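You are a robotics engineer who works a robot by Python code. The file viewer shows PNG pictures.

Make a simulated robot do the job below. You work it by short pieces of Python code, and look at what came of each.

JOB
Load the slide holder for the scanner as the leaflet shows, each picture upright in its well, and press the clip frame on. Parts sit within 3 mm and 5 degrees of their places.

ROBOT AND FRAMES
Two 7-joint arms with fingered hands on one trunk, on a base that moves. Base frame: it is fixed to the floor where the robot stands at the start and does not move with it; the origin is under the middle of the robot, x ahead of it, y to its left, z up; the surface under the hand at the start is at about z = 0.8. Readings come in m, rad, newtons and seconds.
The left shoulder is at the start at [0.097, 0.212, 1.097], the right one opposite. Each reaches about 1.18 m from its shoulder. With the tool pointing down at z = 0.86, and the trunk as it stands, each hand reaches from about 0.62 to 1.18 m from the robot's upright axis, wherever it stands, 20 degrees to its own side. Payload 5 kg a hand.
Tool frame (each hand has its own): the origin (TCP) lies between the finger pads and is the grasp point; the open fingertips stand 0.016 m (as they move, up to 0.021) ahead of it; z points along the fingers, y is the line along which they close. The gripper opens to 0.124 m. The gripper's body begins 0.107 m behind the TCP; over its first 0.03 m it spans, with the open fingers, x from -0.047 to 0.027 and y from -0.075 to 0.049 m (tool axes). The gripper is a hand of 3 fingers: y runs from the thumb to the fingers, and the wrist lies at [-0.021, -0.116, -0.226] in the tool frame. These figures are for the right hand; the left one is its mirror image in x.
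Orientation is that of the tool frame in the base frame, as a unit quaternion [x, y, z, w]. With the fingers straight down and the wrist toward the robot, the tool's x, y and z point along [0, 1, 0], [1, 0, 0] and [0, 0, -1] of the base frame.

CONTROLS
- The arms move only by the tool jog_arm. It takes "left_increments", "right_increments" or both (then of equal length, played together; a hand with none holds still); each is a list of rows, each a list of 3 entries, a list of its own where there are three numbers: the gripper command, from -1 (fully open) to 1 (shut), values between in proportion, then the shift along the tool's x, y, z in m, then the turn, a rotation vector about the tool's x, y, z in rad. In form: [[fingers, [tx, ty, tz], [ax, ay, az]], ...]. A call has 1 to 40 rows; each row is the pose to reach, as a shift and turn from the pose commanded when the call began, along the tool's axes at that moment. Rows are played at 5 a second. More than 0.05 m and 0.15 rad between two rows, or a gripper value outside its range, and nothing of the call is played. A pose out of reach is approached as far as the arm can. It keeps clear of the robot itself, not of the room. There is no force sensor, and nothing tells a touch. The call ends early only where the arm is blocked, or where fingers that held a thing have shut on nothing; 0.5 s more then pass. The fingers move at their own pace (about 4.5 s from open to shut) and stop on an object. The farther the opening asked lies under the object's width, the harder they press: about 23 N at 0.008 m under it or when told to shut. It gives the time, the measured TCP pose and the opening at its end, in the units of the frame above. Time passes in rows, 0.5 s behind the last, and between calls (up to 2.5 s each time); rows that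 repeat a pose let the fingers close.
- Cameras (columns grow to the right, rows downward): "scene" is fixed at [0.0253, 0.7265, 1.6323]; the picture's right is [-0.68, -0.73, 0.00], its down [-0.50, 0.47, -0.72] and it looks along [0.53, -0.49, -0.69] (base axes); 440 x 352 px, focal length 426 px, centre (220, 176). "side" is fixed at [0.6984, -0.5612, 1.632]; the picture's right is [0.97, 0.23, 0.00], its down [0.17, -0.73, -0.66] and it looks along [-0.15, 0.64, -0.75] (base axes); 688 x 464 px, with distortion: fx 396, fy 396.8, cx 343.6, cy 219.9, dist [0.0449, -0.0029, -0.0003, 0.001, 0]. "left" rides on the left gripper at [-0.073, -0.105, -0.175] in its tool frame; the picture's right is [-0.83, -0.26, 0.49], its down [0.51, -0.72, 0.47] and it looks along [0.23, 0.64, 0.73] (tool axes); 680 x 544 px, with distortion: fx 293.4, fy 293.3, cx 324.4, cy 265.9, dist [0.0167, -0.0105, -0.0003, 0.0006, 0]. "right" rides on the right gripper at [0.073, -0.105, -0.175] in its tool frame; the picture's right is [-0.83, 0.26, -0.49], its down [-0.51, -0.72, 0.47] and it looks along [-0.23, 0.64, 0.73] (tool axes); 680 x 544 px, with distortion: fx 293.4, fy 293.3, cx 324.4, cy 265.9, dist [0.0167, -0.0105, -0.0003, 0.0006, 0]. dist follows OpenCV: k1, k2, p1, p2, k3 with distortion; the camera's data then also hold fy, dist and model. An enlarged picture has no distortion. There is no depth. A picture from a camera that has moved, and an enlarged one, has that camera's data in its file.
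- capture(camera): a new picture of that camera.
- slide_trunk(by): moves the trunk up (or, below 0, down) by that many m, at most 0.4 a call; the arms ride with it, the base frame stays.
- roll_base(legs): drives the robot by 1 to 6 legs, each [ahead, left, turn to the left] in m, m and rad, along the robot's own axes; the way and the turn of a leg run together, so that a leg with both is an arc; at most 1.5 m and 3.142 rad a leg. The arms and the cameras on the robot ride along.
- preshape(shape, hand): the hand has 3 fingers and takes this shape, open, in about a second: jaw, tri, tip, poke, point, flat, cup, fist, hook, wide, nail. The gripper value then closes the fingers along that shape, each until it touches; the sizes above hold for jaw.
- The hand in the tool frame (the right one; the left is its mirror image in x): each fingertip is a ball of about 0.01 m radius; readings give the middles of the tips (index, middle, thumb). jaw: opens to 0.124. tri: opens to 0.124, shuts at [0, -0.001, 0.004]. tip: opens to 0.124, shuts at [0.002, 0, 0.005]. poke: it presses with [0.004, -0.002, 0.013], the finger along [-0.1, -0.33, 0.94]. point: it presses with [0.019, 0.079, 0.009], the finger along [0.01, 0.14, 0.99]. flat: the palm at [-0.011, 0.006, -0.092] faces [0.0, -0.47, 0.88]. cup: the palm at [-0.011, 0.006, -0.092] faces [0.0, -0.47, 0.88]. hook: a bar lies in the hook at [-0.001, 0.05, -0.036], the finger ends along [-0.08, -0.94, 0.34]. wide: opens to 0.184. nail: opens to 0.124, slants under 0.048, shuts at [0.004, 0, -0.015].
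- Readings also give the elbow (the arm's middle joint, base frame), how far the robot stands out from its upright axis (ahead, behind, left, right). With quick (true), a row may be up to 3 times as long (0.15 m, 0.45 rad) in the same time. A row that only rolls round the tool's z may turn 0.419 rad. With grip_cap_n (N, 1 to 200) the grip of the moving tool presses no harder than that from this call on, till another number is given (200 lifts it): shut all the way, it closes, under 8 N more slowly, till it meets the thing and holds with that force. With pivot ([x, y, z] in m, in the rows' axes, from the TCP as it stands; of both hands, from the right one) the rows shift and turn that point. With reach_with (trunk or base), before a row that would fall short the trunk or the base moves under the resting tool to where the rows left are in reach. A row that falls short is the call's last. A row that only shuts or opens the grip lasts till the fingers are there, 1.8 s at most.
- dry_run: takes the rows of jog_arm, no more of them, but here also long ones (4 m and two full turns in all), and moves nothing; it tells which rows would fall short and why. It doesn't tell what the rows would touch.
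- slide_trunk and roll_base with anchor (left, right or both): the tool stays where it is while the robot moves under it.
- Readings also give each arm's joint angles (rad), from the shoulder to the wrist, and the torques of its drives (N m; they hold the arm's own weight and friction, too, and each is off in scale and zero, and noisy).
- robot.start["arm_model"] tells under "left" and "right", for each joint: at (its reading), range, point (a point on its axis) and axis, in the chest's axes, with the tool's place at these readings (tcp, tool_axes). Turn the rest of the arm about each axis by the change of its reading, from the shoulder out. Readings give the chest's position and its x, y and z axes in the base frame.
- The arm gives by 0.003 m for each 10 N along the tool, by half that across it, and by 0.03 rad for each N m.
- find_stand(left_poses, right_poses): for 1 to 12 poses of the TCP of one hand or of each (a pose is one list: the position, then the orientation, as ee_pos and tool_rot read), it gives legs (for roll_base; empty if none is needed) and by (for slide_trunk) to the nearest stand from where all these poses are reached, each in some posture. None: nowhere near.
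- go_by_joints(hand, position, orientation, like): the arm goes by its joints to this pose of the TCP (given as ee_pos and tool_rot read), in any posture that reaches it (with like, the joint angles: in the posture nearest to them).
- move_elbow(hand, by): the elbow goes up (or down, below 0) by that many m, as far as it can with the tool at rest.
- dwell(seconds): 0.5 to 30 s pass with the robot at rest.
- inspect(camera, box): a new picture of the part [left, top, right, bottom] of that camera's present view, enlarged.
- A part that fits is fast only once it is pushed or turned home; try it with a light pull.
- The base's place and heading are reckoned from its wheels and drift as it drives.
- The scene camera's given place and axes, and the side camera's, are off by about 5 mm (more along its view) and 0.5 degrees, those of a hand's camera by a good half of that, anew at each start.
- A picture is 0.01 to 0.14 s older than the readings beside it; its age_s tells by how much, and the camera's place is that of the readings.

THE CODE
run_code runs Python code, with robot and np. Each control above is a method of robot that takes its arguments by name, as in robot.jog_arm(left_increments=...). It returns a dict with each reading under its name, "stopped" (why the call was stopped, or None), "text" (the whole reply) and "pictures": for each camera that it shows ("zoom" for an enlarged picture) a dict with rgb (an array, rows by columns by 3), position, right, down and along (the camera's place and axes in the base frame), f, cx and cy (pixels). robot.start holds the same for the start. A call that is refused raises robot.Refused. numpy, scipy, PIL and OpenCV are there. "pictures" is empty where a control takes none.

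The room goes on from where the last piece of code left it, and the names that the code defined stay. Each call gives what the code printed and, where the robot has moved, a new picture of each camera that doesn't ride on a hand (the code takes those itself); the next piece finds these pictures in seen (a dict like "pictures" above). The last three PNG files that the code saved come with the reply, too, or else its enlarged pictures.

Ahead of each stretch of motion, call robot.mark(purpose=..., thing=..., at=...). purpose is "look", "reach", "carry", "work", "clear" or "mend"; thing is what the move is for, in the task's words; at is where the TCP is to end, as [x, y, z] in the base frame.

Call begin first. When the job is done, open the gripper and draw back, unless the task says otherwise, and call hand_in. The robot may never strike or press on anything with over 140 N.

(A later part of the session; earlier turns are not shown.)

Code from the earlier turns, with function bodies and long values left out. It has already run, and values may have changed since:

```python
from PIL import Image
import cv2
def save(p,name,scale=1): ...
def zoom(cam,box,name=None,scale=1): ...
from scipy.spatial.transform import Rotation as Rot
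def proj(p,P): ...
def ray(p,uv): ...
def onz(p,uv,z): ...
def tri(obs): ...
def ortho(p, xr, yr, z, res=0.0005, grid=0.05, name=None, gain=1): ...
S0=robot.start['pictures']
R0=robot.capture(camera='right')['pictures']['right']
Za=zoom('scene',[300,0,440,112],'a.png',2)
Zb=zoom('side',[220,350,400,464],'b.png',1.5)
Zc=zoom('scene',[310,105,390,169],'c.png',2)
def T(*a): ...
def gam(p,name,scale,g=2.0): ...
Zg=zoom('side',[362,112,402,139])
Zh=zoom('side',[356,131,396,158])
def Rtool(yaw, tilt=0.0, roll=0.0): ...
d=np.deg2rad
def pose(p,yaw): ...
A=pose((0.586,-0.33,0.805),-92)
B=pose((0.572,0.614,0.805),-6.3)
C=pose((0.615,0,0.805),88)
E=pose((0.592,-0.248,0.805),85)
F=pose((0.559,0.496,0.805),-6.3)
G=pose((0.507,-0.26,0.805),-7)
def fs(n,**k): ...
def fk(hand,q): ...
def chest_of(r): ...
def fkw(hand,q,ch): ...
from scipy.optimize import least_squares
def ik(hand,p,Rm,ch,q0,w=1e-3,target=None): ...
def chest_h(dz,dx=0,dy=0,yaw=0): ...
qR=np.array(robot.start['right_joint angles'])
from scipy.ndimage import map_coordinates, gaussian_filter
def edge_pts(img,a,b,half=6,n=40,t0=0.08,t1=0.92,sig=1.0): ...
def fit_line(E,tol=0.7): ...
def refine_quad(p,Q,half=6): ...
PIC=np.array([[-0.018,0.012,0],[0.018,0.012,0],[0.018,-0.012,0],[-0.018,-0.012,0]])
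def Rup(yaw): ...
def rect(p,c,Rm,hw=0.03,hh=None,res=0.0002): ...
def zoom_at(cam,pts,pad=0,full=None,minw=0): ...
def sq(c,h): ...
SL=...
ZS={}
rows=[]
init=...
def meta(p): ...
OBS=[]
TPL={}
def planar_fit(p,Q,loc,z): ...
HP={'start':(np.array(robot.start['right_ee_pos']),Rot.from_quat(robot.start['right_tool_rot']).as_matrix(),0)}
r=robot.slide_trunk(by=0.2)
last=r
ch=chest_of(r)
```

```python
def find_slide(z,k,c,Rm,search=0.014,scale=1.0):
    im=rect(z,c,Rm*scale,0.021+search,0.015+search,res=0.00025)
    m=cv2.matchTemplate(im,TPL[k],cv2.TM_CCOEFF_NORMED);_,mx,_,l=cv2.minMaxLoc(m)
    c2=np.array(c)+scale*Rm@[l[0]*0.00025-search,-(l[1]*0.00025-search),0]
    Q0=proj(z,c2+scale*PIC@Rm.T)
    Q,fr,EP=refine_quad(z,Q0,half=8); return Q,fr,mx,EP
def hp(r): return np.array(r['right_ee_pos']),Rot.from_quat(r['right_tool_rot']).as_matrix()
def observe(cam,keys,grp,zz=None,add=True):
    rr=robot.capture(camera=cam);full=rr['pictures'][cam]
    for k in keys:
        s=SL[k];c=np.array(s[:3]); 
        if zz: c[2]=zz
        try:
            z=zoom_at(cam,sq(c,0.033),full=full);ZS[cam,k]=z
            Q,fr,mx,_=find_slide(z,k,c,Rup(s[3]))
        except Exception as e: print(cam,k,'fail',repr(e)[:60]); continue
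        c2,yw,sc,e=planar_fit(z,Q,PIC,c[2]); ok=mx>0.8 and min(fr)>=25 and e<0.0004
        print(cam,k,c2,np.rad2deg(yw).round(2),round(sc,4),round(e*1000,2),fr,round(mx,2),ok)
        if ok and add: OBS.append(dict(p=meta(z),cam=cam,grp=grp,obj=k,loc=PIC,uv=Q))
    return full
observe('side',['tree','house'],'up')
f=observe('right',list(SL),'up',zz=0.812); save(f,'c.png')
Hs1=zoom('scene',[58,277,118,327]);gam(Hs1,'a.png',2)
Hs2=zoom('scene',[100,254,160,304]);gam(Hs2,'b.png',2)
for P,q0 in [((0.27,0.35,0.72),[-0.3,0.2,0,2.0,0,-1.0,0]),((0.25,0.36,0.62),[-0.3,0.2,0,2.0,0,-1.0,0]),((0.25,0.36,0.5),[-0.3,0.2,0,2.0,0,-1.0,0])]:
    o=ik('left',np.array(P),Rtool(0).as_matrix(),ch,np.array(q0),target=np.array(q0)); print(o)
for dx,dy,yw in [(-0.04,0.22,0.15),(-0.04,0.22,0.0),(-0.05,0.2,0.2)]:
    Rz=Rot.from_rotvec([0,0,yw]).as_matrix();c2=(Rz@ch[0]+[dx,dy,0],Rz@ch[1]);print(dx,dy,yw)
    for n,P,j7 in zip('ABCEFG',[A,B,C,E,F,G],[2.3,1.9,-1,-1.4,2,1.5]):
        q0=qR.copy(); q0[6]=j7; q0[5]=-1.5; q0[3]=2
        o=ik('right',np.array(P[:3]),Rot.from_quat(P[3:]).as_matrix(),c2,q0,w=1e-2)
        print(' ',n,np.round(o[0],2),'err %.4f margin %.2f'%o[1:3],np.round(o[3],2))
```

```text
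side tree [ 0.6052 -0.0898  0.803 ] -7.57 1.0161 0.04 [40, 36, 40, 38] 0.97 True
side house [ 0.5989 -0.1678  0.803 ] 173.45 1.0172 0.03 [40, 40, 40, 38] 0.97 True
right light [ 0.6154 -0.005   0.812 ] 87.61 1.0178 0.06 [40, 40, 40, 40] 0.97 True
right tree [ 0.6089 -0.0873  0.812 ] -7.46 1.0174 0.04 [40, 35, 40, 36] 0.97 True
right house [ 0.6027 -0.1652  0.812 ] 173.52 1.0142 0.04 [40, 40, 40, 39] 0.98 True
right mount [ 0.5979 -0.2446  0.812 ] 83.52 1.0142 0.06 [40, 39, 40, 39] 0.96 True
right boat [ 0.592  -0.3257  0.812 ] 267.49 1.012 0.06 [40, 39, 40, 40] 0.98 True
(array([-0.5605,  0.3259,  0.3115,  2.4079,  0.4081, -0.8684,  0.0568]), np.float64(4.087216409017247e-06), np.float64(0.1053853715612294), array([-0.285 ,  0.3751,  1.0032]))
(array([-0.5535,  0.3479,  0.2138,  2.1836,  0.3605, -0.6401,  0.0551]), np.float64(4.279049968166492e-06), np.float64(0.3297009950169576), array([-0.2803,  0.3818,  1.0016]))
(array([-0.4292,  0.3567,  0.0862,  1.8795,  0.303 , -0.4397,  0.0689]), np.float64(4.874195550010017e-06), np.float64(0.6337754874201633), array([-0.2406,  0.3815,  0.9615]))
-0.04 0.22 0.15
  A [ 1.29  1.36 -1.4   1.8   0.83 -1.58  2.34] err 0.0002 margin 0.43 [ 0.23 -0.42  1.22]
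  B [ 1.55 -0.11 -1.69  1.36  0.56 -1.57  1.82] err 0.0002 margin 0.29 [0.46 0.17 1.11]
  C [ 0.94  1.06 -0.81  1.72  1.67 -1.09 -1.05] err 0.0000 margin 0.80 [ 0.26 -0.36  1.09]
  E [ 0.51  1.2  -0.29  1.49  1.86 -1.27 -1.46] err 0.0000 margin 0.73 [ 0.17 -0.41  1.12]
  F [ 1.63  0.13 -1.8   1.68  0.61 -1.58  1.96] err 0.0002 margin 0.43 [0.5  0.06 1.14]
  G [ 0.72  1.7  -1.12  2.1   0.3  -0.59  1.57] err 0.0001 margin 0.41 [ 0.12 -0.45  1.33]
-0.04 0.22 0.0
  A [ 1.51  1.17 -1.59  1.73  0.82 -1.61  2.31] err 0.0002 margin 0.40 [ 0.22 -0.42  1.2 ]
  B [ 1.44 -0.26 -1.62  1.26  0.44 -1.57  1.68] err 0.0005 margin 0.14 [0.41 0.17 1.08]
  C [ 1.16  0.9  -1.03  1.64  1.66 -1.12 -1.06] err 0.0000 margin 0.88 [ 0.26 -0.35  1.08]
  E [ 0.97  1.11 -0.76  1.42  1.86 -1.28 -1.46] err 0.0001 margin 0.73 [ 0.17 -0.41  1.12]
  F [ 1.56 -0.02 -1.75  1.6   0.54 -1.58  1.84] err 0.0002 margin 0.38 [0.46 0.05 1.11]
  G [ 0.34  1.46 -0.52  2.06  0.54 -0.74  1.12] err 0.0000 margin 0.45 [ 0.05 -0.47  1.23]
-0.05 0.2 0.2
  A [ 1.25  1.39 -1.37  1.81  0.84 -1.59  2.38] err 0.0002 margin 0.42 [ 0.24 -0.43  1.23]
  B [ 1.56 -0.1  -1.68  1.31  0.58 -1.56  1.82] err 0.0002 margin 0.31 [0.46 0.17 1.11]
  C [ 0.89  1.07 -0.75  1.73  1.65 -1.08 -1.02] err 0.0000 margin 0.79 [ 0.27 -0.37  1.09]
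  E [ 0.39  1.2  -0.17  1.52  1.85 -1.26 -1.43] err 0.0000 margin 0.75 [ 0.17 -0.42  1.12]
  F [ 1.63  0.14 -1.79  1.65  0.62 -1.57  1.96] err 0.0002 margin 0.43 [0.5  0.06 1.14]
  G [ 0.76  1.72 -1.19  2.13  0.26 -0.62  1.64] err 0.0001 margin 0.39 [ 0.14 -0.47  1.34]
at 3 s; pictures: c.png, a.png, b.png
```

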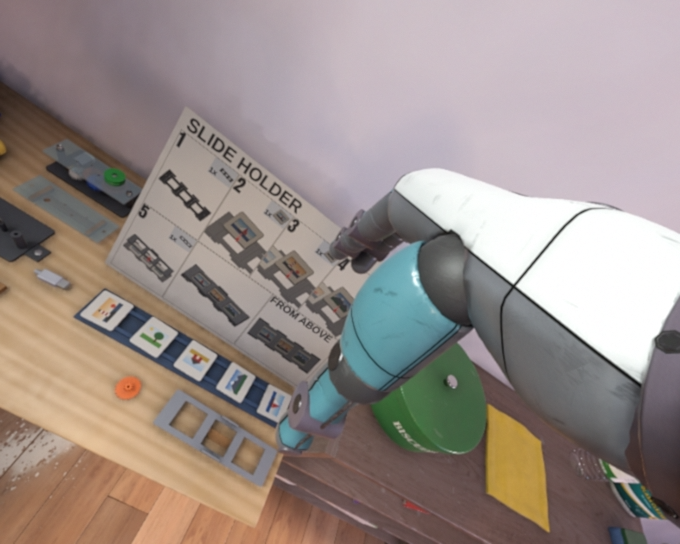

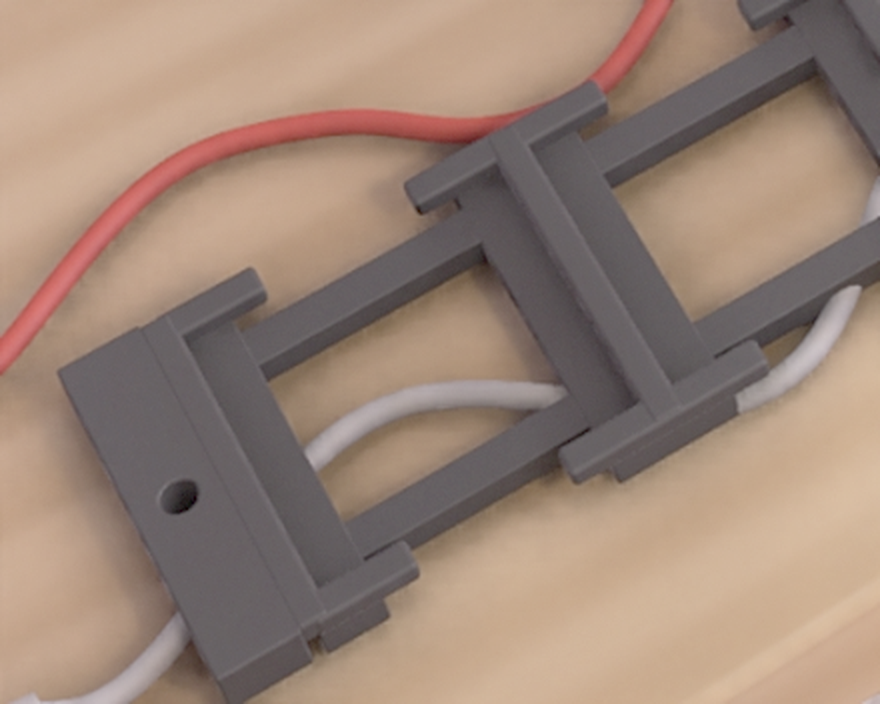

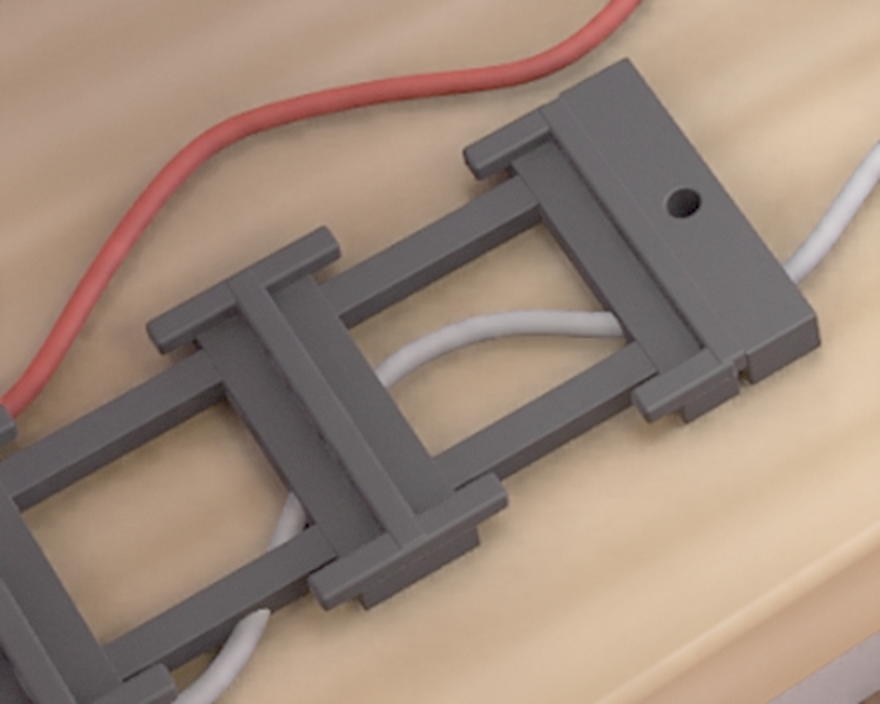

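```python
HP['up']=(*hp(last),0)
PTS={}  # name -> list of (meta,cam,grp,uv)
def addpt(name,p,cam,u,v,s=1,grp='start'): PTS.setdefault(name,[]).append((meta(p),cam,grp,np.array([(u+0.5)/s-0.5,(v+0.5)/s-0.5])))
for n,(p1,u1,v1),(p2,u2,v2) in [('holeL',(Hs1,179,497),(Zg,676,169)),('holeR',(Hs2,682,203),(Zh,461,446)),('FL',(Hs1,58,373),(Zg,880,184)),('NL',(Hs1,221,683),(Zg,499,108)),('FR',(Hs2,627,57),(Zh,655,521)),('NR',(Hs2,817,317),(Zh,243,429)),('NRb',(Hs2,821,345),(Zh,242,475)),
  ('shelf',(Za,472,587),(Zb,286,390)),('fw1',(Zc,556,285),(Zb,351,315)),('fw2',(Zc,661,350),(Zb,252,274)),('fw3',(Zc,561,402),(Zb,307,159)),('fw4',(Zc,458,335),(Zb,403,199)),('tray',(Zc,477,228),(Zb,436,398)),('fl1',(Hs1,346,523),(Zg,543,234)),('fl2',(Hs1,260,364),(Zg,740,274))]:
    addpt(n,p1,'scene',u1,v1,2); addpt(n,p2,'side',u2,v2,1.5)
CAL={}
def corr(p,cam,grp=None,cal=None,base=None):
    cal=cal or CAL
    Rc=np.stack([p['right'],p['down'],p['along']],1).astype(float);pos=np.array(p['position'],float)
    e=cal[cam];pos=pos+Rc@e[:3];Rc=Rc@Rot.from_rotvec(e[3:]).as_matrix()
    if cam=='right':
        if grp in HP and ('hp',grp) in cal:
            e=cal['hp',grp];t=HP[grp][0];Re=Rot.from_rotvec(e[3:]).as_matrix();pos=t+e[:3]+Re@(pos-t);Rc=Re@Rc
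        if grp in HP and HP[grp][2]!=BASE:
            e=cal['base',HP[grp][2]];Re=Rot.from_rotvec([0,0,e[2]]).as_matrix();pos=Re@pos+[e[0],e[1],0];Rc=Re@Rc
    q=dict(p);q.update(position=pos,right=Rc[:,0],down=Rc[:,1],along=Rc[:,2]);return q
BASE=0
def bundle(verbose=True,sp=0.0005,sr=0.0015,extra=None):
    blocks={}
    blocks['scene']=(np.zeros(6),np.r_[0.005,0.005,0.01,[0.009]*3]*(1.5 if BASE else 1));blocks['side']=blocks['scene']
    blocks['right']=(np.zeros(6),np.r_[0.003,0.003,0.005,[0.005]*3])
    blocks['scale']=(np.ones(1),np.array([0.02]));blocks['zs']=(np.array([0.81]),None)
    for k,s in SL.items(): blocks['s',k]=(np.array([s[0],s[1],s[3]]),None)
    for g in HP: blocks['hp',g]=(np.zeros(6),np.r_[[sp]*3,[sr]*3])
    for b in {v[2] for v in HP.values()}-{BASE}: blocks['base',b]=(np.zeros(3),np.array([0.01,0.01,0.02]))
    for n,o in PTS.items():
        if len(o)>1: blocks['p',n]=(tri([(m,uv) for m,_,_,uv in o])[0],None)
    if extra: blocks.update(extra[0])
    keys=list(blocks);x0=np.concatenate([blocks[k][0] for k in keys]);idx=np.cumsum([0]+[len(blocks[k][0]) for k in keys])
    un=lambda x:{k:x[idx[i]:idx[i+1]] for i,k in enumerate(keys)}
    def f(x,rep=False):
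        c=un(x);res=[]
        for o in OBS:
            s=c['s',o['obj']];W=np.array([s[0],s[1],c['zs'][0]])+c['scale'][0]*o['loc']@Rup(s[2]).T
            p=corr(o['p'],o['cam'],o['grp'],c);dist=(W[0]-p['position'])@p['along']
            e=(proj(p,W)-o['uv'])/p['f']*dist;res.append(e.ravel()/(0.00004+0.00008*dist))
            if rep: print(o['cam'],o['grp'],o['obj'],np.abs(e).max().round(5))
        for n,ob in PTS.items():
            if len(ob)<2: continue
            for m,cam,g,uv in ob:
                p=corr(m,cam,g,c);X=c['p',n];dist=(X-p['position'])@p['along'];e=(proj(p,X)-uv)/p['f']*dist;res.append(e/(0.0002+0.0003*dist))
                if rep: print(n,cam,g,e)
        for k in keys:
            if blocks[k][1] is not None: res.append((c[k]-blocks[k][0])/blocks[k][1])
        if extra: res.append(extra[1](c))
        return np.concatenate(res)
    s=least_squares(f,x0,x_scale=0.001,loss='soft_l1',f_scale=2.0);c=un(s.x);sd=un(np.sqrt(np.diag(np.linalg.pinv(s.jac.T@s.jac))))
    CAL.clear();CAL.update(c)
    print('cost',s.cost,len(s.fun))
    if verbose:
        for k in keys: print(k,c[k],'+-',sd[k])
    return f,s
_=bundle()
Zn=zoom('side',[60,0,400,229],'a.png',1.5)
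```

```text
cost 10.767328625474708 243
scene [-0.0034  0.0028  0.0011  0.0101  0.0035 -0.0073] +- [0.0039 0.0033 0.0049 0.0019 0.0027 0.0027]
side [ 0.0009 -0.0036 -0.0012  0.0004 -0.0042 -0.0015] +- [0.0036 0.0033 0.0035 0.0013 0.003  0.0034]
right [ 0.0017  0.0015  0.0008 -0.0067  0.0019 -0.0051] +- [0.0027 0.0025 0.0036 0.0026 0.0022 0.0027]
scale [1.0016] +- [0.0033]
zs [0.8175] +- [0.0035]
('s', 'light') [ 0.6095 -0.0134  1.5289] +- [0.003  0.0028 0.0036]
('s', 'tree') [ 0.6033 -0.0944 -0.1289] +- [0.003  0.0028 0.0036]
('s', 'house') [ 0.5974 -0.1714  3.0301] +- [0.003  0.0028 0.0036]
('s', 'mount') [ 0.5928 -0.2498  1.4593] +- [0.0031 0.0028 0.0037]
('s', 'boat') [ 0.587  -0.3302 -1.6124] +- [0.0031 0.0029 0.0038]
('hp', 'start') [ 0.      0.0002  0.0001  0.0001  0.0001 -0.0004] +- [0.0004 0.0004 0.0005 0.0012 0.0013 0.0011]
('hp', 'up') [-0.     -0.0002 -0.0001 -0.0005  0.0003  0.0005] +- [0.0004 0.0004 0.0005 0.0012 0.0013 0.0011]
('p', 'holeL') [0.5713 0.6452 0.8118] +- [0.004  0.0038 0.0037]
('p', 'holeR') [0.5507 0.4617 0.812 ] +- [0.0036 0.0033 0.0036]
('p', 'FL') [0.6026 0.6486 0.8115] +- [0.004  0.0038 0.0037]
('p', 'NL') [0.5411 0.6552 0.8113] +- [0.004  0.0038 0.0037]
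('p', 'FR') [0.5806 0.4515 0.8119] +- [0.0036 0.0033 0.0036]
('p', 'NR') [0.5192 0.4584 0.8115] +- [0.0036 0.0033 0.0036]
('p', 'NRb') [0.5194 0.4584 0.8032] +- [0.0036 0.0033 0.0037]
('p', 'shelf') [ 0.5308 -0.3957  0.9235] +- [0.0032 0.003  0.0034]
('p', 'fw1') [ 0.518  -0.3425  0.8136] +- [0.0032 0.0029 0.0036]
('p', 'fw2') [ 0.4801 -0.3378  0.8141] +- [0.0032 0.0029 0.0036]
('p', 'fw3') [ 0.4851 -0.2958  0.8146] +- [0.0031 0.0028 0.0036]
('p', 'fw4') [ 0.5229 -0.301   0.814 ] +- [0.0031 0.0029 0.0036]
('p', 'tray') [ 0.5536 -0.3591  0.8061] +- [0.0032 0.0029 0.0036]
('p', 'fl1') [0.5533 0.6287 0.808 ] +- [0.0039 0.0037 0.0037]
('p', 'fl2') [0.5851 0.625  0.8085] +- [0.0039 0.0037 0.0037]
at 3 s; pictures: a.png
```

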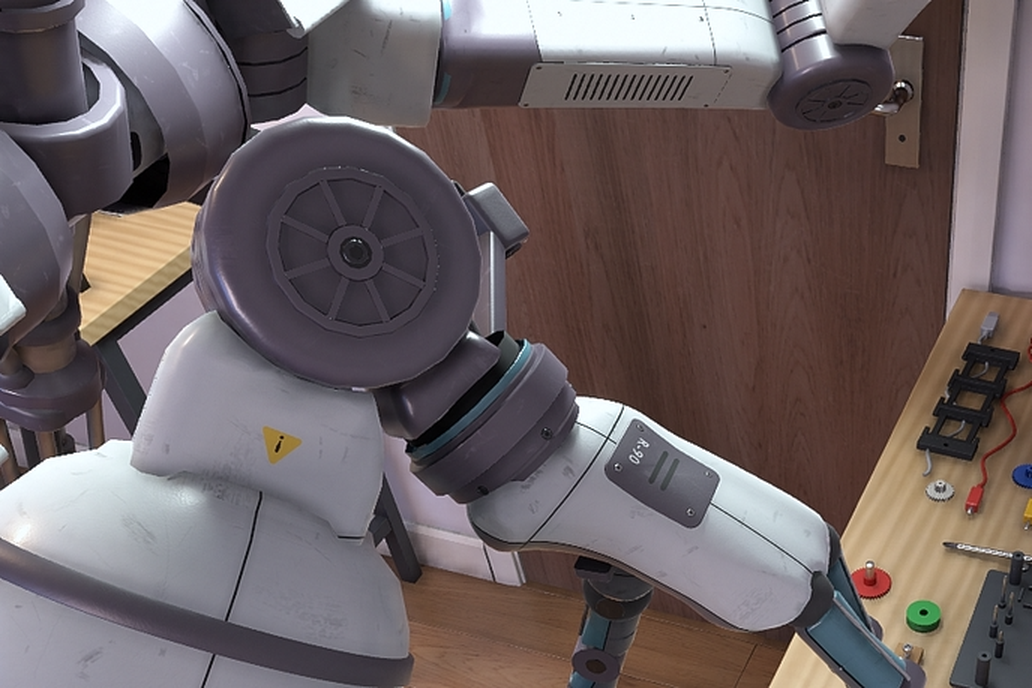

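```python
for z in (0.72,0.8,0.9): print(onz(Zn,np.array((82,330))/1.5,z),onz(Zn,np.array((190,250))/1.5,z))
print('leg',onz(Zn,np.array((410,582))/1.5,0))
q0=np.array([-0.3,0.2,0,2.0,0,-1.0,0])
qpark=ik('left',np.array((0.27,0.36,0.52)),Rtool(0).as_matrix(),ch,q0,target=q0)[0];print(qpark)
qL=np.array(last['left_joint angles'])
for t in np.linspace(0,1,11):
    p,Rm,pts,_=fkw('left',qL+t*(qpark-qL),ch); print(round(t,1),p,pts[3],pts[5])
```

```text
[-0.6085  0.5402  0.72  ] [-0.5862  0.7498  0.72  ]
[-0.4939  0.4436  0.8   ] [-0.4736  0.6348  0.8   ]
[-0.3506  0.3228  0.9   ] [-0.3327  0.491   0.9   ]
leg [-0.4992  0.8229  0.    ]
[-0.4126  0.3535  0.1053  1.9248  0.3172 -0.505   0.0571]
0.0 [0.7144 0.2999 1.3037] [0.4051 0.5221 1.1853] [0.5995 0.3219 1.5295]
0.1 [0.7426 0.281  1.2101] [0.3858 0.5092 1.1144] [0.6294 0.3226 1.434 ]
0.2 [0.7547 0.2667 1.1134] [0.3514 0.496  1.0472] [0.6424 0.3248 1.334 ]
0.3 [0.7504 0.258  1.0157] [0.3028 0.4826 0.987 ] [0.6378 0.3283 1.2326]
0.4 [0.7294 0.2554 0.9191] [0.2416 0.4688 0.9368] [0.6151 0.333  1.1326]
0.5 [0.6915 0.2593 0.8262] [0.1699 0.4547 0.8994] [0.5746 0.3389 1.0376]
0.6 [0.6367 0.2695 0.7396] [0.0906 0.4404 0.877 ] [0.5171 0.3458 0.9506]
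0.7 [0.5655 0.2856 0.6624] [0.0068 0.4258 0.871 ] [0.4439 0.3537 0.8751]
0.8 [0.4791 0.3068 0.5979] [-0.0779  0.411   0.8823] [0.3571 0.3623 0.814 ]
0.9 [0.3796 0.3321 0.5494] [-0.1598  0.3959  0.9111] [0.2594 0.3716 0.77  ]
1.0 [0.27 0.36 0.52] [-0.2353  0.3806  0.9565] [0.1543 0.3814 0.7454]
at 3 s; pictures: none, as the robot has not moved
```

```python
from scipy.spatial.transform import Slerp
from scipy.interpolate import PchipInterpolator
def path(p0,R0_,wps,vmax=0.04,wmax=0.12,nmin=2):
    # wps: list of (pos,Rot); smooth path with eased ends
    P=np.array([p0]+[w[0] for w in wps],float);Rs=[R0_]+[w[1] for w in wps]
    seg=[max(np.linalg.norm(P[i+1]-P[i])/vmax,(Rs[i].inv()*Rs[i+1]).magnitude()/wmax,1e-3) for i in range(len(wps))]
    t=np.r_[0,np.cumsum(seg)];fp=PchipInterpolator(t,P);fr=Slerp(t,Rot.concatenate(Rs))
    n=max(nmin,int(np.ceil(t[-1]))+(2 if t[-1]>2 else 0))
    while True:
        v=np.ones(n)
        if n>=5: v[0]=v[-1]=0.35; v[1]=v[-2]=0.7
        s=np.clip(np.cumsum(v)/v.sum()*t[-1],0,t[-1]);Q=fp(s)
        if np.linalg.norm(np.diff(np.vstack([P[:1],Q]),axis=0),axis=1).max()<=min(0.049,vmax*1.2) and v.max()/v.sum()*t[-1]*wmax<0.149: break
        n+=1
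    return [(Q[i],fr(s[i])) for i in range(n)]
def torows(p0,R0_,pl,g):
    gs=np.broadcast_to(g,(len(pl),))
    return [[float(gi),[float(x) for x in R0_.inv().apply(p-p0)],[float(x) for x in (R0_.inv()*Rr).as_rotvec()]] for (p,Rr),gi in zip(pl,gs)]
pL=np.array(last['left_ee_pos']);RL=Rot.from_quat(last['left_tool_rot'])
pl=path(pL,RL,[((0.41,0.37,0.94),Rtool(0)),((0.31,0.37,0.79),Rtool(0)),((0.27,0.36,0.55),Rtool(0))],vmax=0.045)
rowsL=torows(pL,RL,pl,-1);print(len(rowsL))
r=robot.dry_run(left_increments=rowsL);print(r['text']);print(last['right_tool_rot'])
```

```text
23
left hand would fall short: row 10, 11, 12, 13, 14, 15, 16, 17, 18, 19, 20 (row 10: joint 4 at its end (1 is at the shoulder); short by 0.021 m and 0.0 rad; another posture of the arm reaches the last pose; with reach_with the robot looks for a place from which the rows are in reach)
left fingertips at the last pose, as now bent (base frame): [[0.34, 0.354, 0.548], [0.34, 0.379, 0.547], [0.197, 0.362, 0.55]]
[0.707, 0.707, 0.0, 0.0]
at 3 s; pictures: scene, side
```

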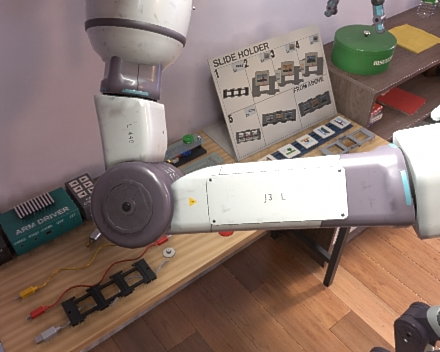

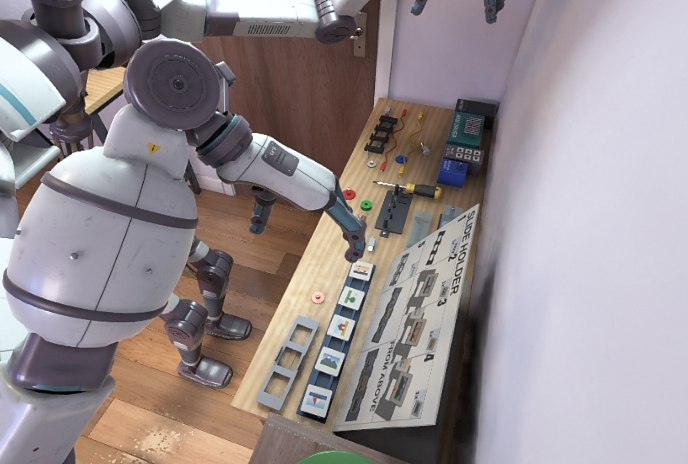

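```python
Rh=Rtool(0,tilt=d(37));print(Rh.apply([0.021,-0.116,-0.226]))
pl=path(pL,RL,[((0.50,0.36,1.02),Rtool(0,tilt=d(25))),((0.36,0.37,0.85),Rh),((0.24,0.36,0.52),Rtool(0,tilt=d(25)))],vmax=0.045)
rowsL=torows(pL,RL,pl,-1);print(len(rowsL))
sh=fkw('left',qL,ch)[2][1]
for p,Rr in pl: print(p,round(np.linalg.norm(p+Rr.apply([0.021,-0.116,-0.226])-sh),3),p+Rr.apply([0,0.09,0]))
r=robot.dry_run(left_increments=rowsL);print(r['text']); print(r.keys())
```

```text
[0.0434 0.021  0.2503]
23
[0.7051 0.3046 1.2914] 0.592 [0.7951 0.3046 1.2896]
[0.6874 0.3117 1.2668] 0.578 [0.7772 0.3117 1.2616]
[0.6618 0.3212 1.2317] 0.558 [0.7512 0.3212 1.2218]
[0.6359 0.33   1.1968] 0.539 [0.7247 0.3299 1.1821]
[0.6098 0.3379 1.1619] 0.522 [0.6977 0.3379 1.1425]
[0.5834 0.345  1.1272] 0.506 [0.6701 0.3449 1.1031]
[0.5568 0.351  1.0926] 0.491 [0.6421 0.351  1.0639]
[0.5299 0.3559 1.058 ] 0.478 [0.6136 0.3559 1.0249]
[0.5028 0.3597 1.0236] 0.467 [0.5846 0.3597 0.986 ]
[0.4744 0.3627 0.9897] 0.455 [0.5544 0.3627 0.9486]
[0.4439 0.3654 0.9566] 0.443 [0.5222 0.3654 0.9122]
[0.4136 0.3677 0.9234] 0.434 [0.49   0.3677 0.8758]
[0.3856 0.3693 0.8893] 0.431 [0.4599 0.3693 0.8385]
[0.362  0.37   0.8536] 0.436 [0.4341 0.37   0.7997]
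[0.3421 0.3699 0.816 ] 0.435 [0.4152 0.3699 0.7636]
[0.323  0.3697 0.7774] 0.438 [0.3975 0.3697 0.7269]
[0.305  0.3692 0.7377] 0.447 [0.3808 0.3692 0.6892]
[0.2883 0.3683 0.6969] 0.462 [0.3653 0.3683 0.6504]
[0.2732 0.3671 0.655 ] 0.483 [0.3514 0.3671 0.6105]
[0.26   0.3653 0.6119] 0.509 [0.3394 0.3653 0.5695]
[0.2489 0.3631 0.5677] 0.54 [0.3294 0.3631 0.5274]
[0.2427 0.3611 0.536 ] 0.564 [0.3239 0.3611 0.4973]
[0.24 0.36 0.52] 0.577 [0.3216 0.36   0.482 ]
every row is in reach
left fingertips at the last pose, as now bent (base frame): [[0.302, 0.354, 0.488], [0.302, 0.379, 0.487], [0.173, 0.362, 0.55]]
dict_keys(['stopped', 'text', 'every row is in reach', 'left fingertips at the last pose, as now bent (base frame)', 'pictures'])
at 3 s; pictures: scene, side
```

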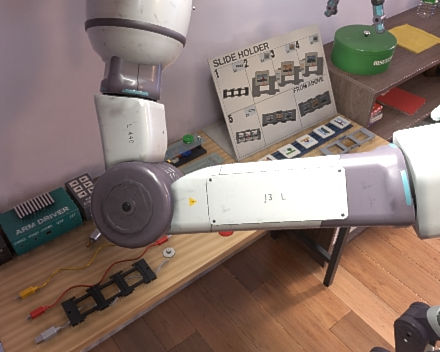

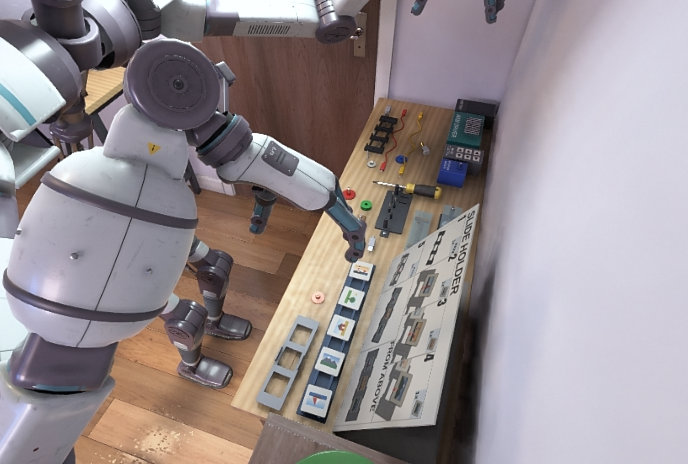

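```python
robot.mark(purpose='clear',thing='left hand, out of the way to the slide holder',at=[0.24,0.36,0.52])
r=robot.jog_arm(left_increments=rowsL);print(r['text']);last=r
```

```text
time_s: 8.1
left_ee_pos: [0.2407, 0.3636, 0.519]
left_tool_rot: [0.691, 0.69, -0.152, -0.154]
left_width: 0.1236
left_shape: jaw
left_fingertips: [[-0.0094, 0.071, 0.0041], [0.0165, 0.0721, 0.0051], [-0.0002, -0.0719, 0.0018]]
left_joint angles: [0.394, 1.199, -1.203, 1.943, 0.225, -0.756, 1.272]
left_joint torques: [3.37, 33.95, 8.67, 11.24, 0.61, 0.87, 0.29]
left_elbow: [0.0722, 0.6443, 1.0954]
right_ee_pos: [0.5582, -0.2235, 1.1934]
right_tool_rot: [0.707, 0.707, 0.0, 0.0]
right_width: 0.1236
right_shape: jaw
right_fingertips: [[0.0083, 0.0709, 0.0035], [-0.0161, 0.0724, 0.0044], [0.0002, -0.0718, 0.0024]]
right_joint angles: [1.333, 0.892, -0.489, 2.389, 1.042, -1.963, 0.984]
right_joint torques: [25.24, 11.15, 8.54, -1.02, -0.82, 0.45, 0.34]
right_elbow: [0.3301, -0.5699, 1.1411]
left joints allow a turn about the tool's z of: [0.524, -2.269]
trunk travel left (down, up): [-0.486, 0.077]
robot x, y, heading: [-0.0036, 0.0038, -0.001]
stands out: [0.654, 0.26, 0.733, 0.666]
chest position: [0.0379, -0.0003, 1.3042]
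chest axes: [[0.93, 0.0, -0.3675], [-0.0001, 1.0, 0.0], [0.3675, 0.0001, 0.93]]
at 8 s; pictures: scene, side
```

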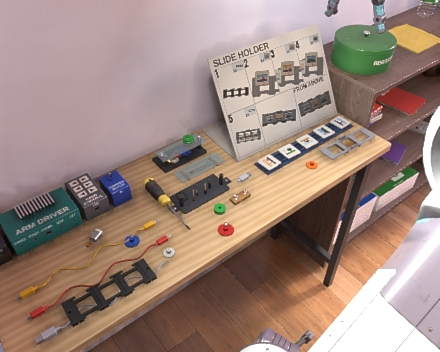

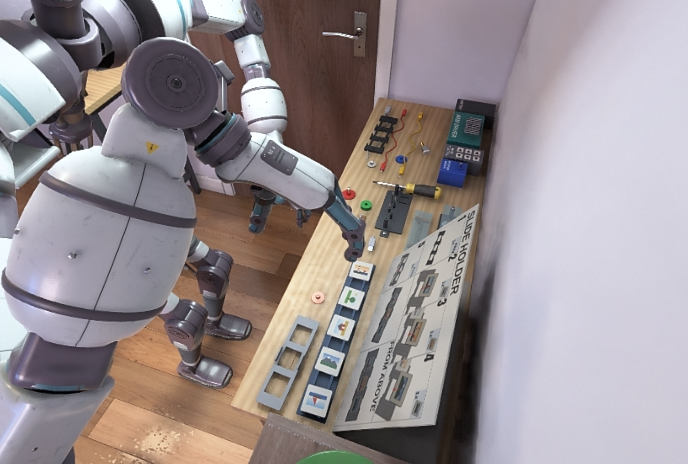

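```python
ch=chest_of(last);_,_,pts,_=fkw('left',last['left_joint angles'],ch)
S_,E_,W_=pts[1],pts[3],pts[5];ax=(W_-S_)/np.linalg.norm(W_-S_)
for a in np.arange(-1.6,0.1,0.2): print(round(a,1),S_+Rot.from_rotvec(ax*a).apply(E_-S_))
r=robot.move_elbow(hand='left',by=-0.145);print(r['text']);last=r
```

```text
-1.6 [-0.1772  0.2489  0.8796]
-1.4 [-0.1884  0.3172  0.8981]
-1.2 [-0.186   0.3849  0.921 ]
-1.0 [-0.17    0.4495  0.9474]
-0.8 [-0.1413  0.5084  0.9762]
-0.6 [-0.1008  0.5592  1.0063]
-0.4 [-0.0502  0.5999  1.0364]
-0.2 [0.0085 0.6289 1.0654]
-0.0 [0.073  0.6449 1.0921]
time_s: 11.3
left_ee_pos: [0.2412, 0.3635, 0.5188]
left_tool_rot: [0.691, 0.69, -0.152, -0.154]
left_width: 0.1236
left_shape: jaw
left_fingertips: [[-0.0094, 0.071, 0.0041], [0.0165, 0.0721, 0.0051], [-0.0002, -0.0719, 0.0018]]
left_joint angles: [-0.284, 0.52, -0.009, 1.941, 0.374, -1.035, 0.22]
left_joint torques: [-4.78, 18.64, 8.21, 17.25, 0.5, 1.01, 0.23]
left_elbow: [-0.1697, 0.4496, 0.9469]
right_ee_pos: [0.5582, -0.2231, 1.1933]
right_tool_rot: [0.707, 0.707, 0.0, 0.0]
right_width: 0.1236
right_shape: jaw
right_fingertips: [[0.0083, 0.0709, 0.0035], [-0.0161, 0.0724, 0.0044], [0.0002, -0.0718, 0.0024]]
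right_joint angles: [1.33, 0.892, -0.49, 2.389, 1.042, -1.962, 0.984]
right_joint torques: [24.84, 10.88, 8.18, -0.91, -0.8, 0.33, 0.29]
right_elbow: [0.3269, -0.5731, 1.142]
trunk travel left (down, up): [-0.486, 0.077]
robot x, y, heading: [-0.0036, 0.0038, -0.001]
stands out: [0.654, 0.26, 0.533, 0.665]
chest position: [0.0381, 0.001, 1.3043]
chest axes: [[0.9305, -0.0001, -0.3662], [0.0, 1.0, -0.0003], [0.3662, 0.0003, 0.9305]]
at 11 s; pictures: scene, side
```

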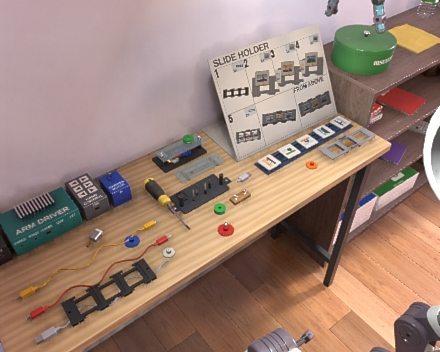

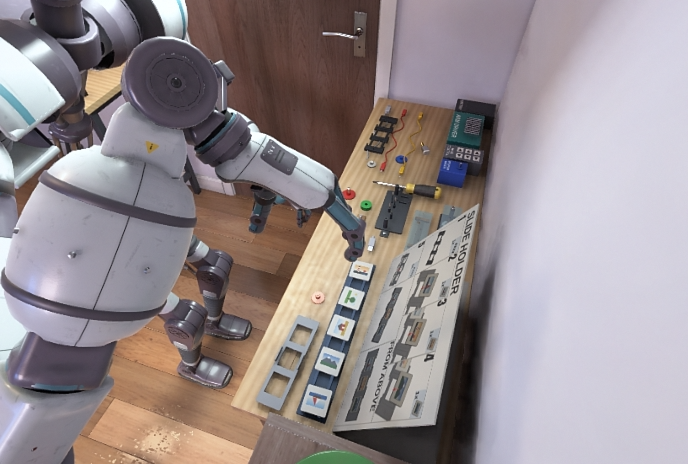

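```python
robot.mark(purpose='reach',thing='sailboat slide',at=[0.587,-0.330,0.82])
r=robot.roll_base(legs=[[-0.02,0.22,0.15]]);print(r['text'])
r=robot.preshape(shape='tip',hand='right');print(r['text']);last=r
f=robot.capture(camera='right')['pictures']['right'];save(f,'a.png',1.5)
```

```text
time_s: 14.3
left_ee_pos: [0.1461, 0.6195, 0.5187]
left_tool_rot: [0.635, 0.741, -0.164, -0.142]
left_width: 0.1236
left_shape: jaw
left_fingertips: [[-0.0094, 0.071, 0.0041], [0.0165, 0.0721, 0.0051], [-0.0002, -0.0719, 0.0018]]
left_joint angles: [-0.284, 0.522, -0.009, 1.941, 0.374, -1.035, 0.22]
left_joint torques: [-3.67, 18.92, 8.99, 17.72, 0.77, 1.21, 0.05]
left_elbow: [-0.2719, 0.6419, 0.9469]
right_ee_pos: [0.5487, 0.0902, 1.192]
right_tool_rot: [0.651, 0.759, 0.0, 0.001]
right_width: 0.1236
right_shape: jaw
right_fingertips: [[0.0083, 0.0709, 0.0035], [-0.0161, 0.0724, 0.0044], [0.0002, -0.0718, 0.0024]]
right_joint angles: [1.332, 0.892, -0.49, 2.388, 1.042, -1.963, 0.984]
right_joint torques: [24.71, 10.97, 8.41, -0.82, -0.85, 0.44, 0.33]
right_elbow: [0.3763, -0.2899, 1.1426]
trunk travel left (down, up): [-0.486, 0.077]
robot x, y, heading: [-0.0362, 0.2246, 0.158]
stands out: [0.654, 0.26, 0.534, 0.665]
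chest position: [0.0, 0.2301, 1.3063]
chest axes: [[0.9198, 0.1412, -0.366], [-0.152, 0.9884, -0.0006], [0.3617, 0.0562, 0.9306]]
time_s: 15.2
left_ee_pos: [0.1462, 0.6193, 0.5189]
left_tool_rot: [0.635, 0.741, -0.164, -0.142]
left_width: 0.1236
left_shape: jaw
left_fingertips: [[-0.0094, 0.071, 0.0041], [0.0165, 0.0721, 0.0051], [-0.0002, -0.0719, 0.0018]]
left_joint angles: [-0.284, 0.522, -0.009, 1.941, 0.372, -1.035, 0.22]
left_joint torques: [-4.83, 19.92, 7.85, 17.64, 0.62, 1.09, 0.26]
left_elbow: [-0.2719, 0.6419, 0.9469]
right_ee_pos: [0.5503, 0.0887, 1.1922]
right_tool_rot: [0.651, 0.759, 0.0, 0.001]
right_width: 0.1161
right_shape: tip
right_fingertips: [[-0.0006, 0.0711, 0.003], [-0.0126, -0.0045, -0.0545], [0.0002, -0.0718, 0.0024]]
right_joint angles: [1.332, 0.892, -0.49, 2.389, 1.04, -1.963, 0.984]
right_joint torques: [24.15, 11.48, 8.71, -0.83, -0.77, 0.57, 0.37]
right_elbow: [0.3763, -0.2899, 1.1426]
trunk travel left (down, up): [-0.486, 0.077]
robot x, y, heading: [-0.0362, 0.2247, 0.158]
stands out: [0.641, 0.26, 0.534, 0.666]
chest position: [0.0, 0.2293, 1.3049]
chest axes: [[0.9198, 0.1414, -0.3661], [-0.152, 0.9884, 0.0], [0.3618, 0.0556, 0.9306]]
at 15 s; pictures: scene, side, a.png
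```

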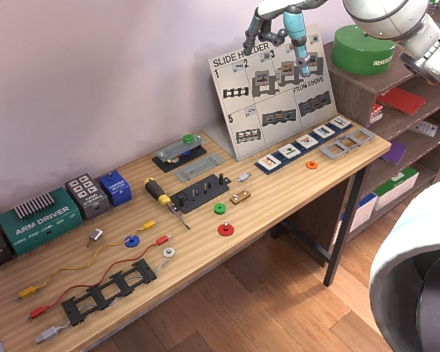

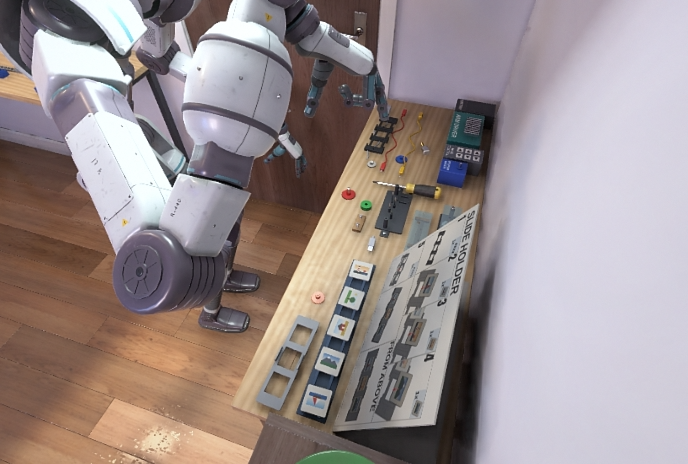

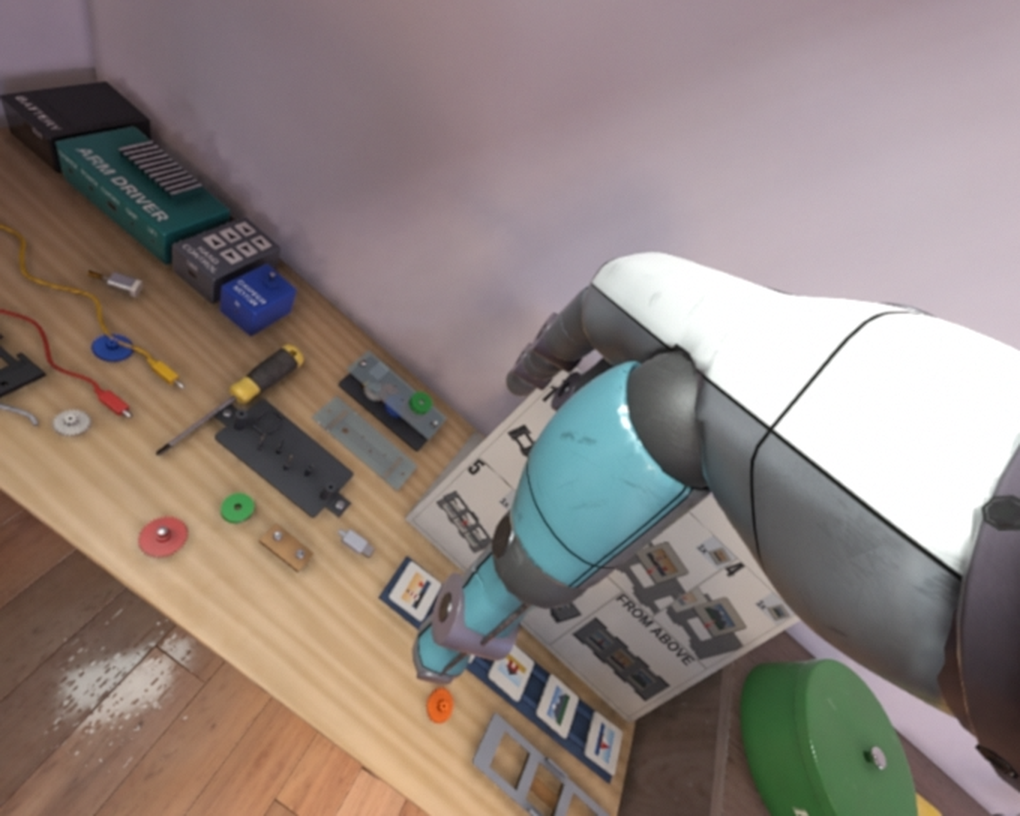

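```python
def upd():
    for k in SL: s=CAL['s',k]; SL[k]=[s[0],s[1],CAL['zs'][0],s[2]]
upd()
HP['b1']=(*hp(last),1)
f=observe('right',['light','mount','boat'],'b1')
print({k:v for k,v in robot.capture(camera='right').items() if k!='pictures'})
p,Rm=hp(last)
tips=p+np.array(last['right_fingertips'])@Rm.T
Z1=zoom_at('scene',np.vstack([tips,tips+[0,0,0.08]]),pad=8);save(Z1,'a.png',2)
Z2=zoom_at('side',np.vstack([tips,tips+[0,0,0.08]]),pad=8);save(Z2,'b.png',1.5)
Z3=zoom('right',[0,205,100,285]);gam(Z3,'c.png',1.5)
```

```text
right light [ 0.6146 -0.0009  0.8175] 87.72 1.0042 0.08 [40, 40, 40, 39] 0.99 True
right mount [ 0.5982 -0.2367  0.8175] 83.62 0.9994 0.11 [40, 39, 40, 38] 0.99 True
right boat [ 0.5926 -0.3164  0.8175] 267.6 0.9969 0.12 [40, 38, 40, 38] 0.98 True
{'stopped': None, 'text': 'taken', 'taken': ''}
at 19 s; pictures: a.png, b.png, c.png
```

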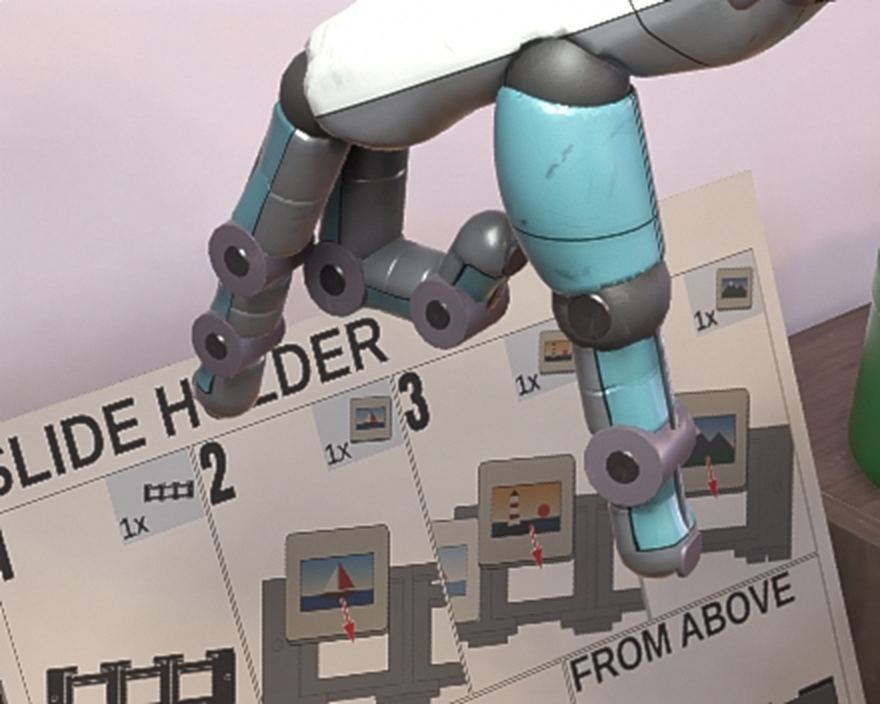

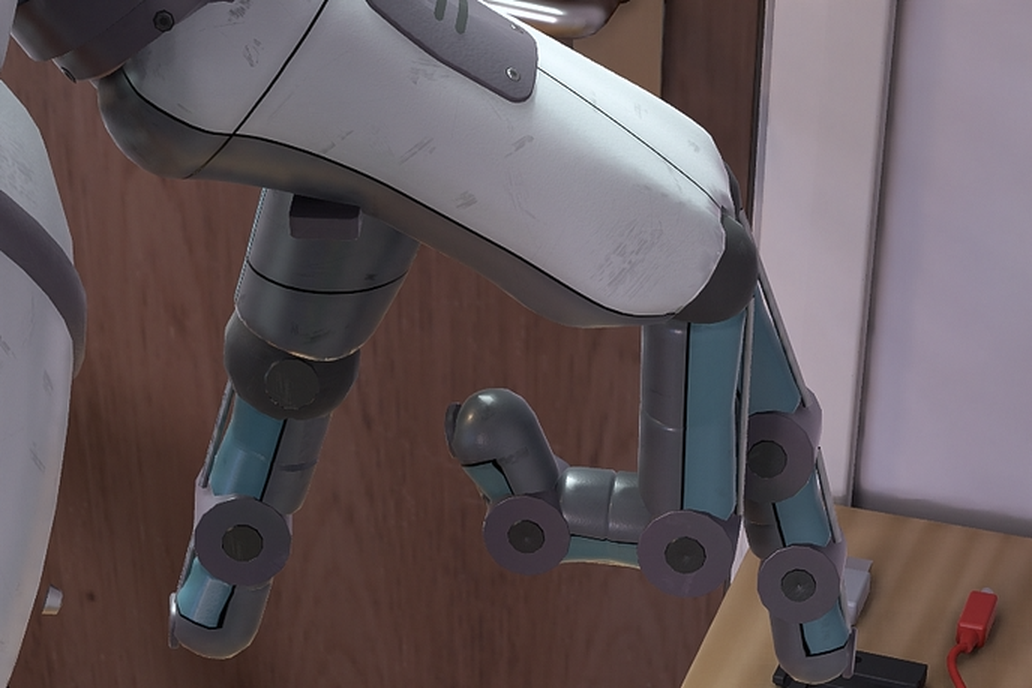

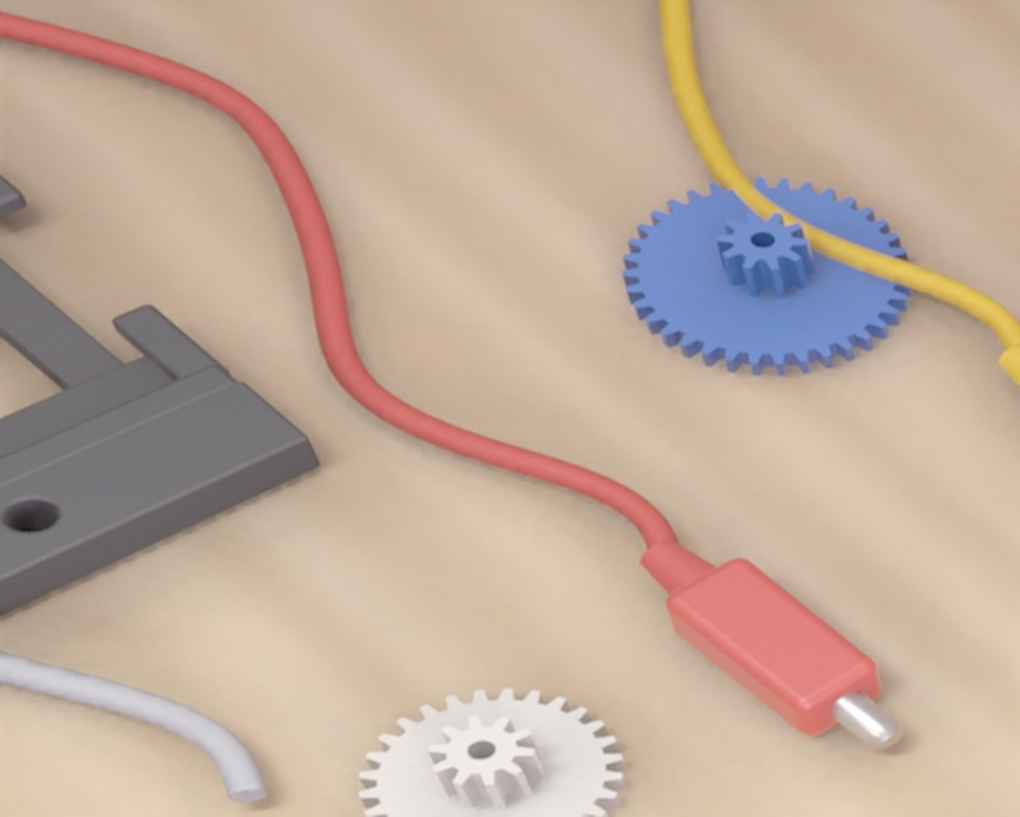

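```python
for g in HP:
    m=[o['p'] for o in OBS if o['cam']=='right' and o['grp']==g][0];p,Rm,_=HP[g]
    print(g,Rm.T@(m['position']-p),Rm.T@m['right'],Rm.T@m['along'])
print(Rm.T@(Z3['position']-p),Rm.T@Z3['right'],Rm.T@Z3['along'])
addpt('holeR',Z3,'right',31,516,1.5,'b1');addpt('FR',Z3,'right',308,438,1.5,'b1')
BASE=1
_=bundle();upd()
```

```text
start [ 0.073  -0.1048 -0.1739] [-0.8304  0.2626 -0.4914] [-0.2307  0.6407  0.7323]
up [ 0.0733 -0.1049 -0.1752] [-0.8307  0.2633 -0.4906] [-0.2307  0.6392  0.7336]
b1 [ 0.0743 -0.1052 -0.1767] [-0.8315  0.2622 -0.4898] [-0.23    0.64    0.7332]
[ 0.0743 -0.1052 -0.1767] [-0.8315  0.2622 -0.4898] [-0.23    0.64    0.7332]
cost 14.195992809073932 280
scene [-0.0073  0.0058 -0.0044  0.0098  0.0023 -0.0087] +- [0.0046 0.0036 0.0049 0.0019 0.0034 0.0032]
side [ 0.0038 -0.0073  0.0005  0.0007 -0.0051 -0.003 ] +- [0.0048 0.0039 0.004  0.0012 0.0035 0.004 ]
right [ 0.0014  0.0019 -0.0001 -0.008   0.0018 -0.004 ] +- [0.0029 0.0029 0.0042 0.0026 0.0023 0.0032]
scale [1.004] +- [0.0032]
zs [0.8167] +- [0.004]
('s', 'light') [ 0.6104 -0.0074  1.5308] +- [0.0036 0.0031 0.0044]
('s', 'tree') [ 0.6043 -0.0887 -0.127 ] +- [0.0037 0.0032 0.0045]
('s', 'house') [ 0.5985 -0.1658  3.032 ] +- [0.0037 0.0032 0.0045]
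('s', 'mount') [ 0.5941 -0.2445  1.4612] +- [0.0039 0.0033 0.0044]
('s', 'boat') [ 0.5885 -0.3251 -1.6104] +- [0.004  0.0034 0.0045]
('hp', 'start') [-0.      0.0003  0.     -0.      0.     -0.0005] +- [0.0004 0.0004 0.0005 0.0011 0.0013 0.0011]
('hp', 'up') [ 0.     -0.0002  0.0003 -0.0005  0.      0.0005] +- [0.0004 0.0004 0.0004 0.001  0.0012 0.0011]
('hp', 'b1') [-0.     -0.0001 -0.0004  0.0001  0.0004 -0.    ] +- [0.0005 0.0005 0.0004 0.0011 0.0014 0.0015]
('base', 0) [0.0014 0.0033 0.0034] +- [0.0016 0.0017 0.0019]
('p', 'holeL') [0.5709 0.6529 0.8111] +- [0.0043 0.0035 0.0041]
('p', 'holeR') [0.5507 0.469  0.8113] +- [0.0039 0.0032 0.0041]
('p', 'FL') [0.6022 0.6564 0.8109] +- [0.0044 0.0036 0.0041]
('p', 'NL') [0.5406 0.6629 0.8107] +- [0.0043 0.0035 0.0041]
('p', 'FR') [0.5807 0.4587 0.8112] +- [0.0039 0.0032 0.0041]
('p', 'NR') [0.5189 0.4656 0.8107] +- [0.0039 0.0032 0.0041]
('p', 'NRb') [0.5192 0.4655 0.8025] +- [0.0039 0.0032 0.0041]
('p', 'shelf') [ 0.5322 -0.3909  0.923 ] +- [0.0041 0.0035 0.0039]
('p', 'fw1') [ 0.5192 -0.3375  0.8128] +- [0.004  0.0034 0.004 ]
('p', 'fw2') [ 0.4813 -0.3329  0.8132] +- [0.004  0.0034 0.004 ]
('p', 'fw3') [ 0.4862 -0.2908  0.8138] +- [0.0039 0.0033 0.004 ]
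('p', 'fw4') [ 0.5241 -0.2959  0.8132] +- [0.0039 0.0034 0.004 ]
('p', 'tray') [ 0.555  -0.3541  0.8053] +- [0.0041 0.0035 0.004 ]
('p', 'fl1') [0.5529 0.6363 0.8073] +- [0.0043 0.0035 0.0041]
('p', 'fl2') [0.5847 0.6327 0.8078] +- [0.0043 0.0035 0.0041]
at 19 s; pictures: none, as the robot has not moved
```

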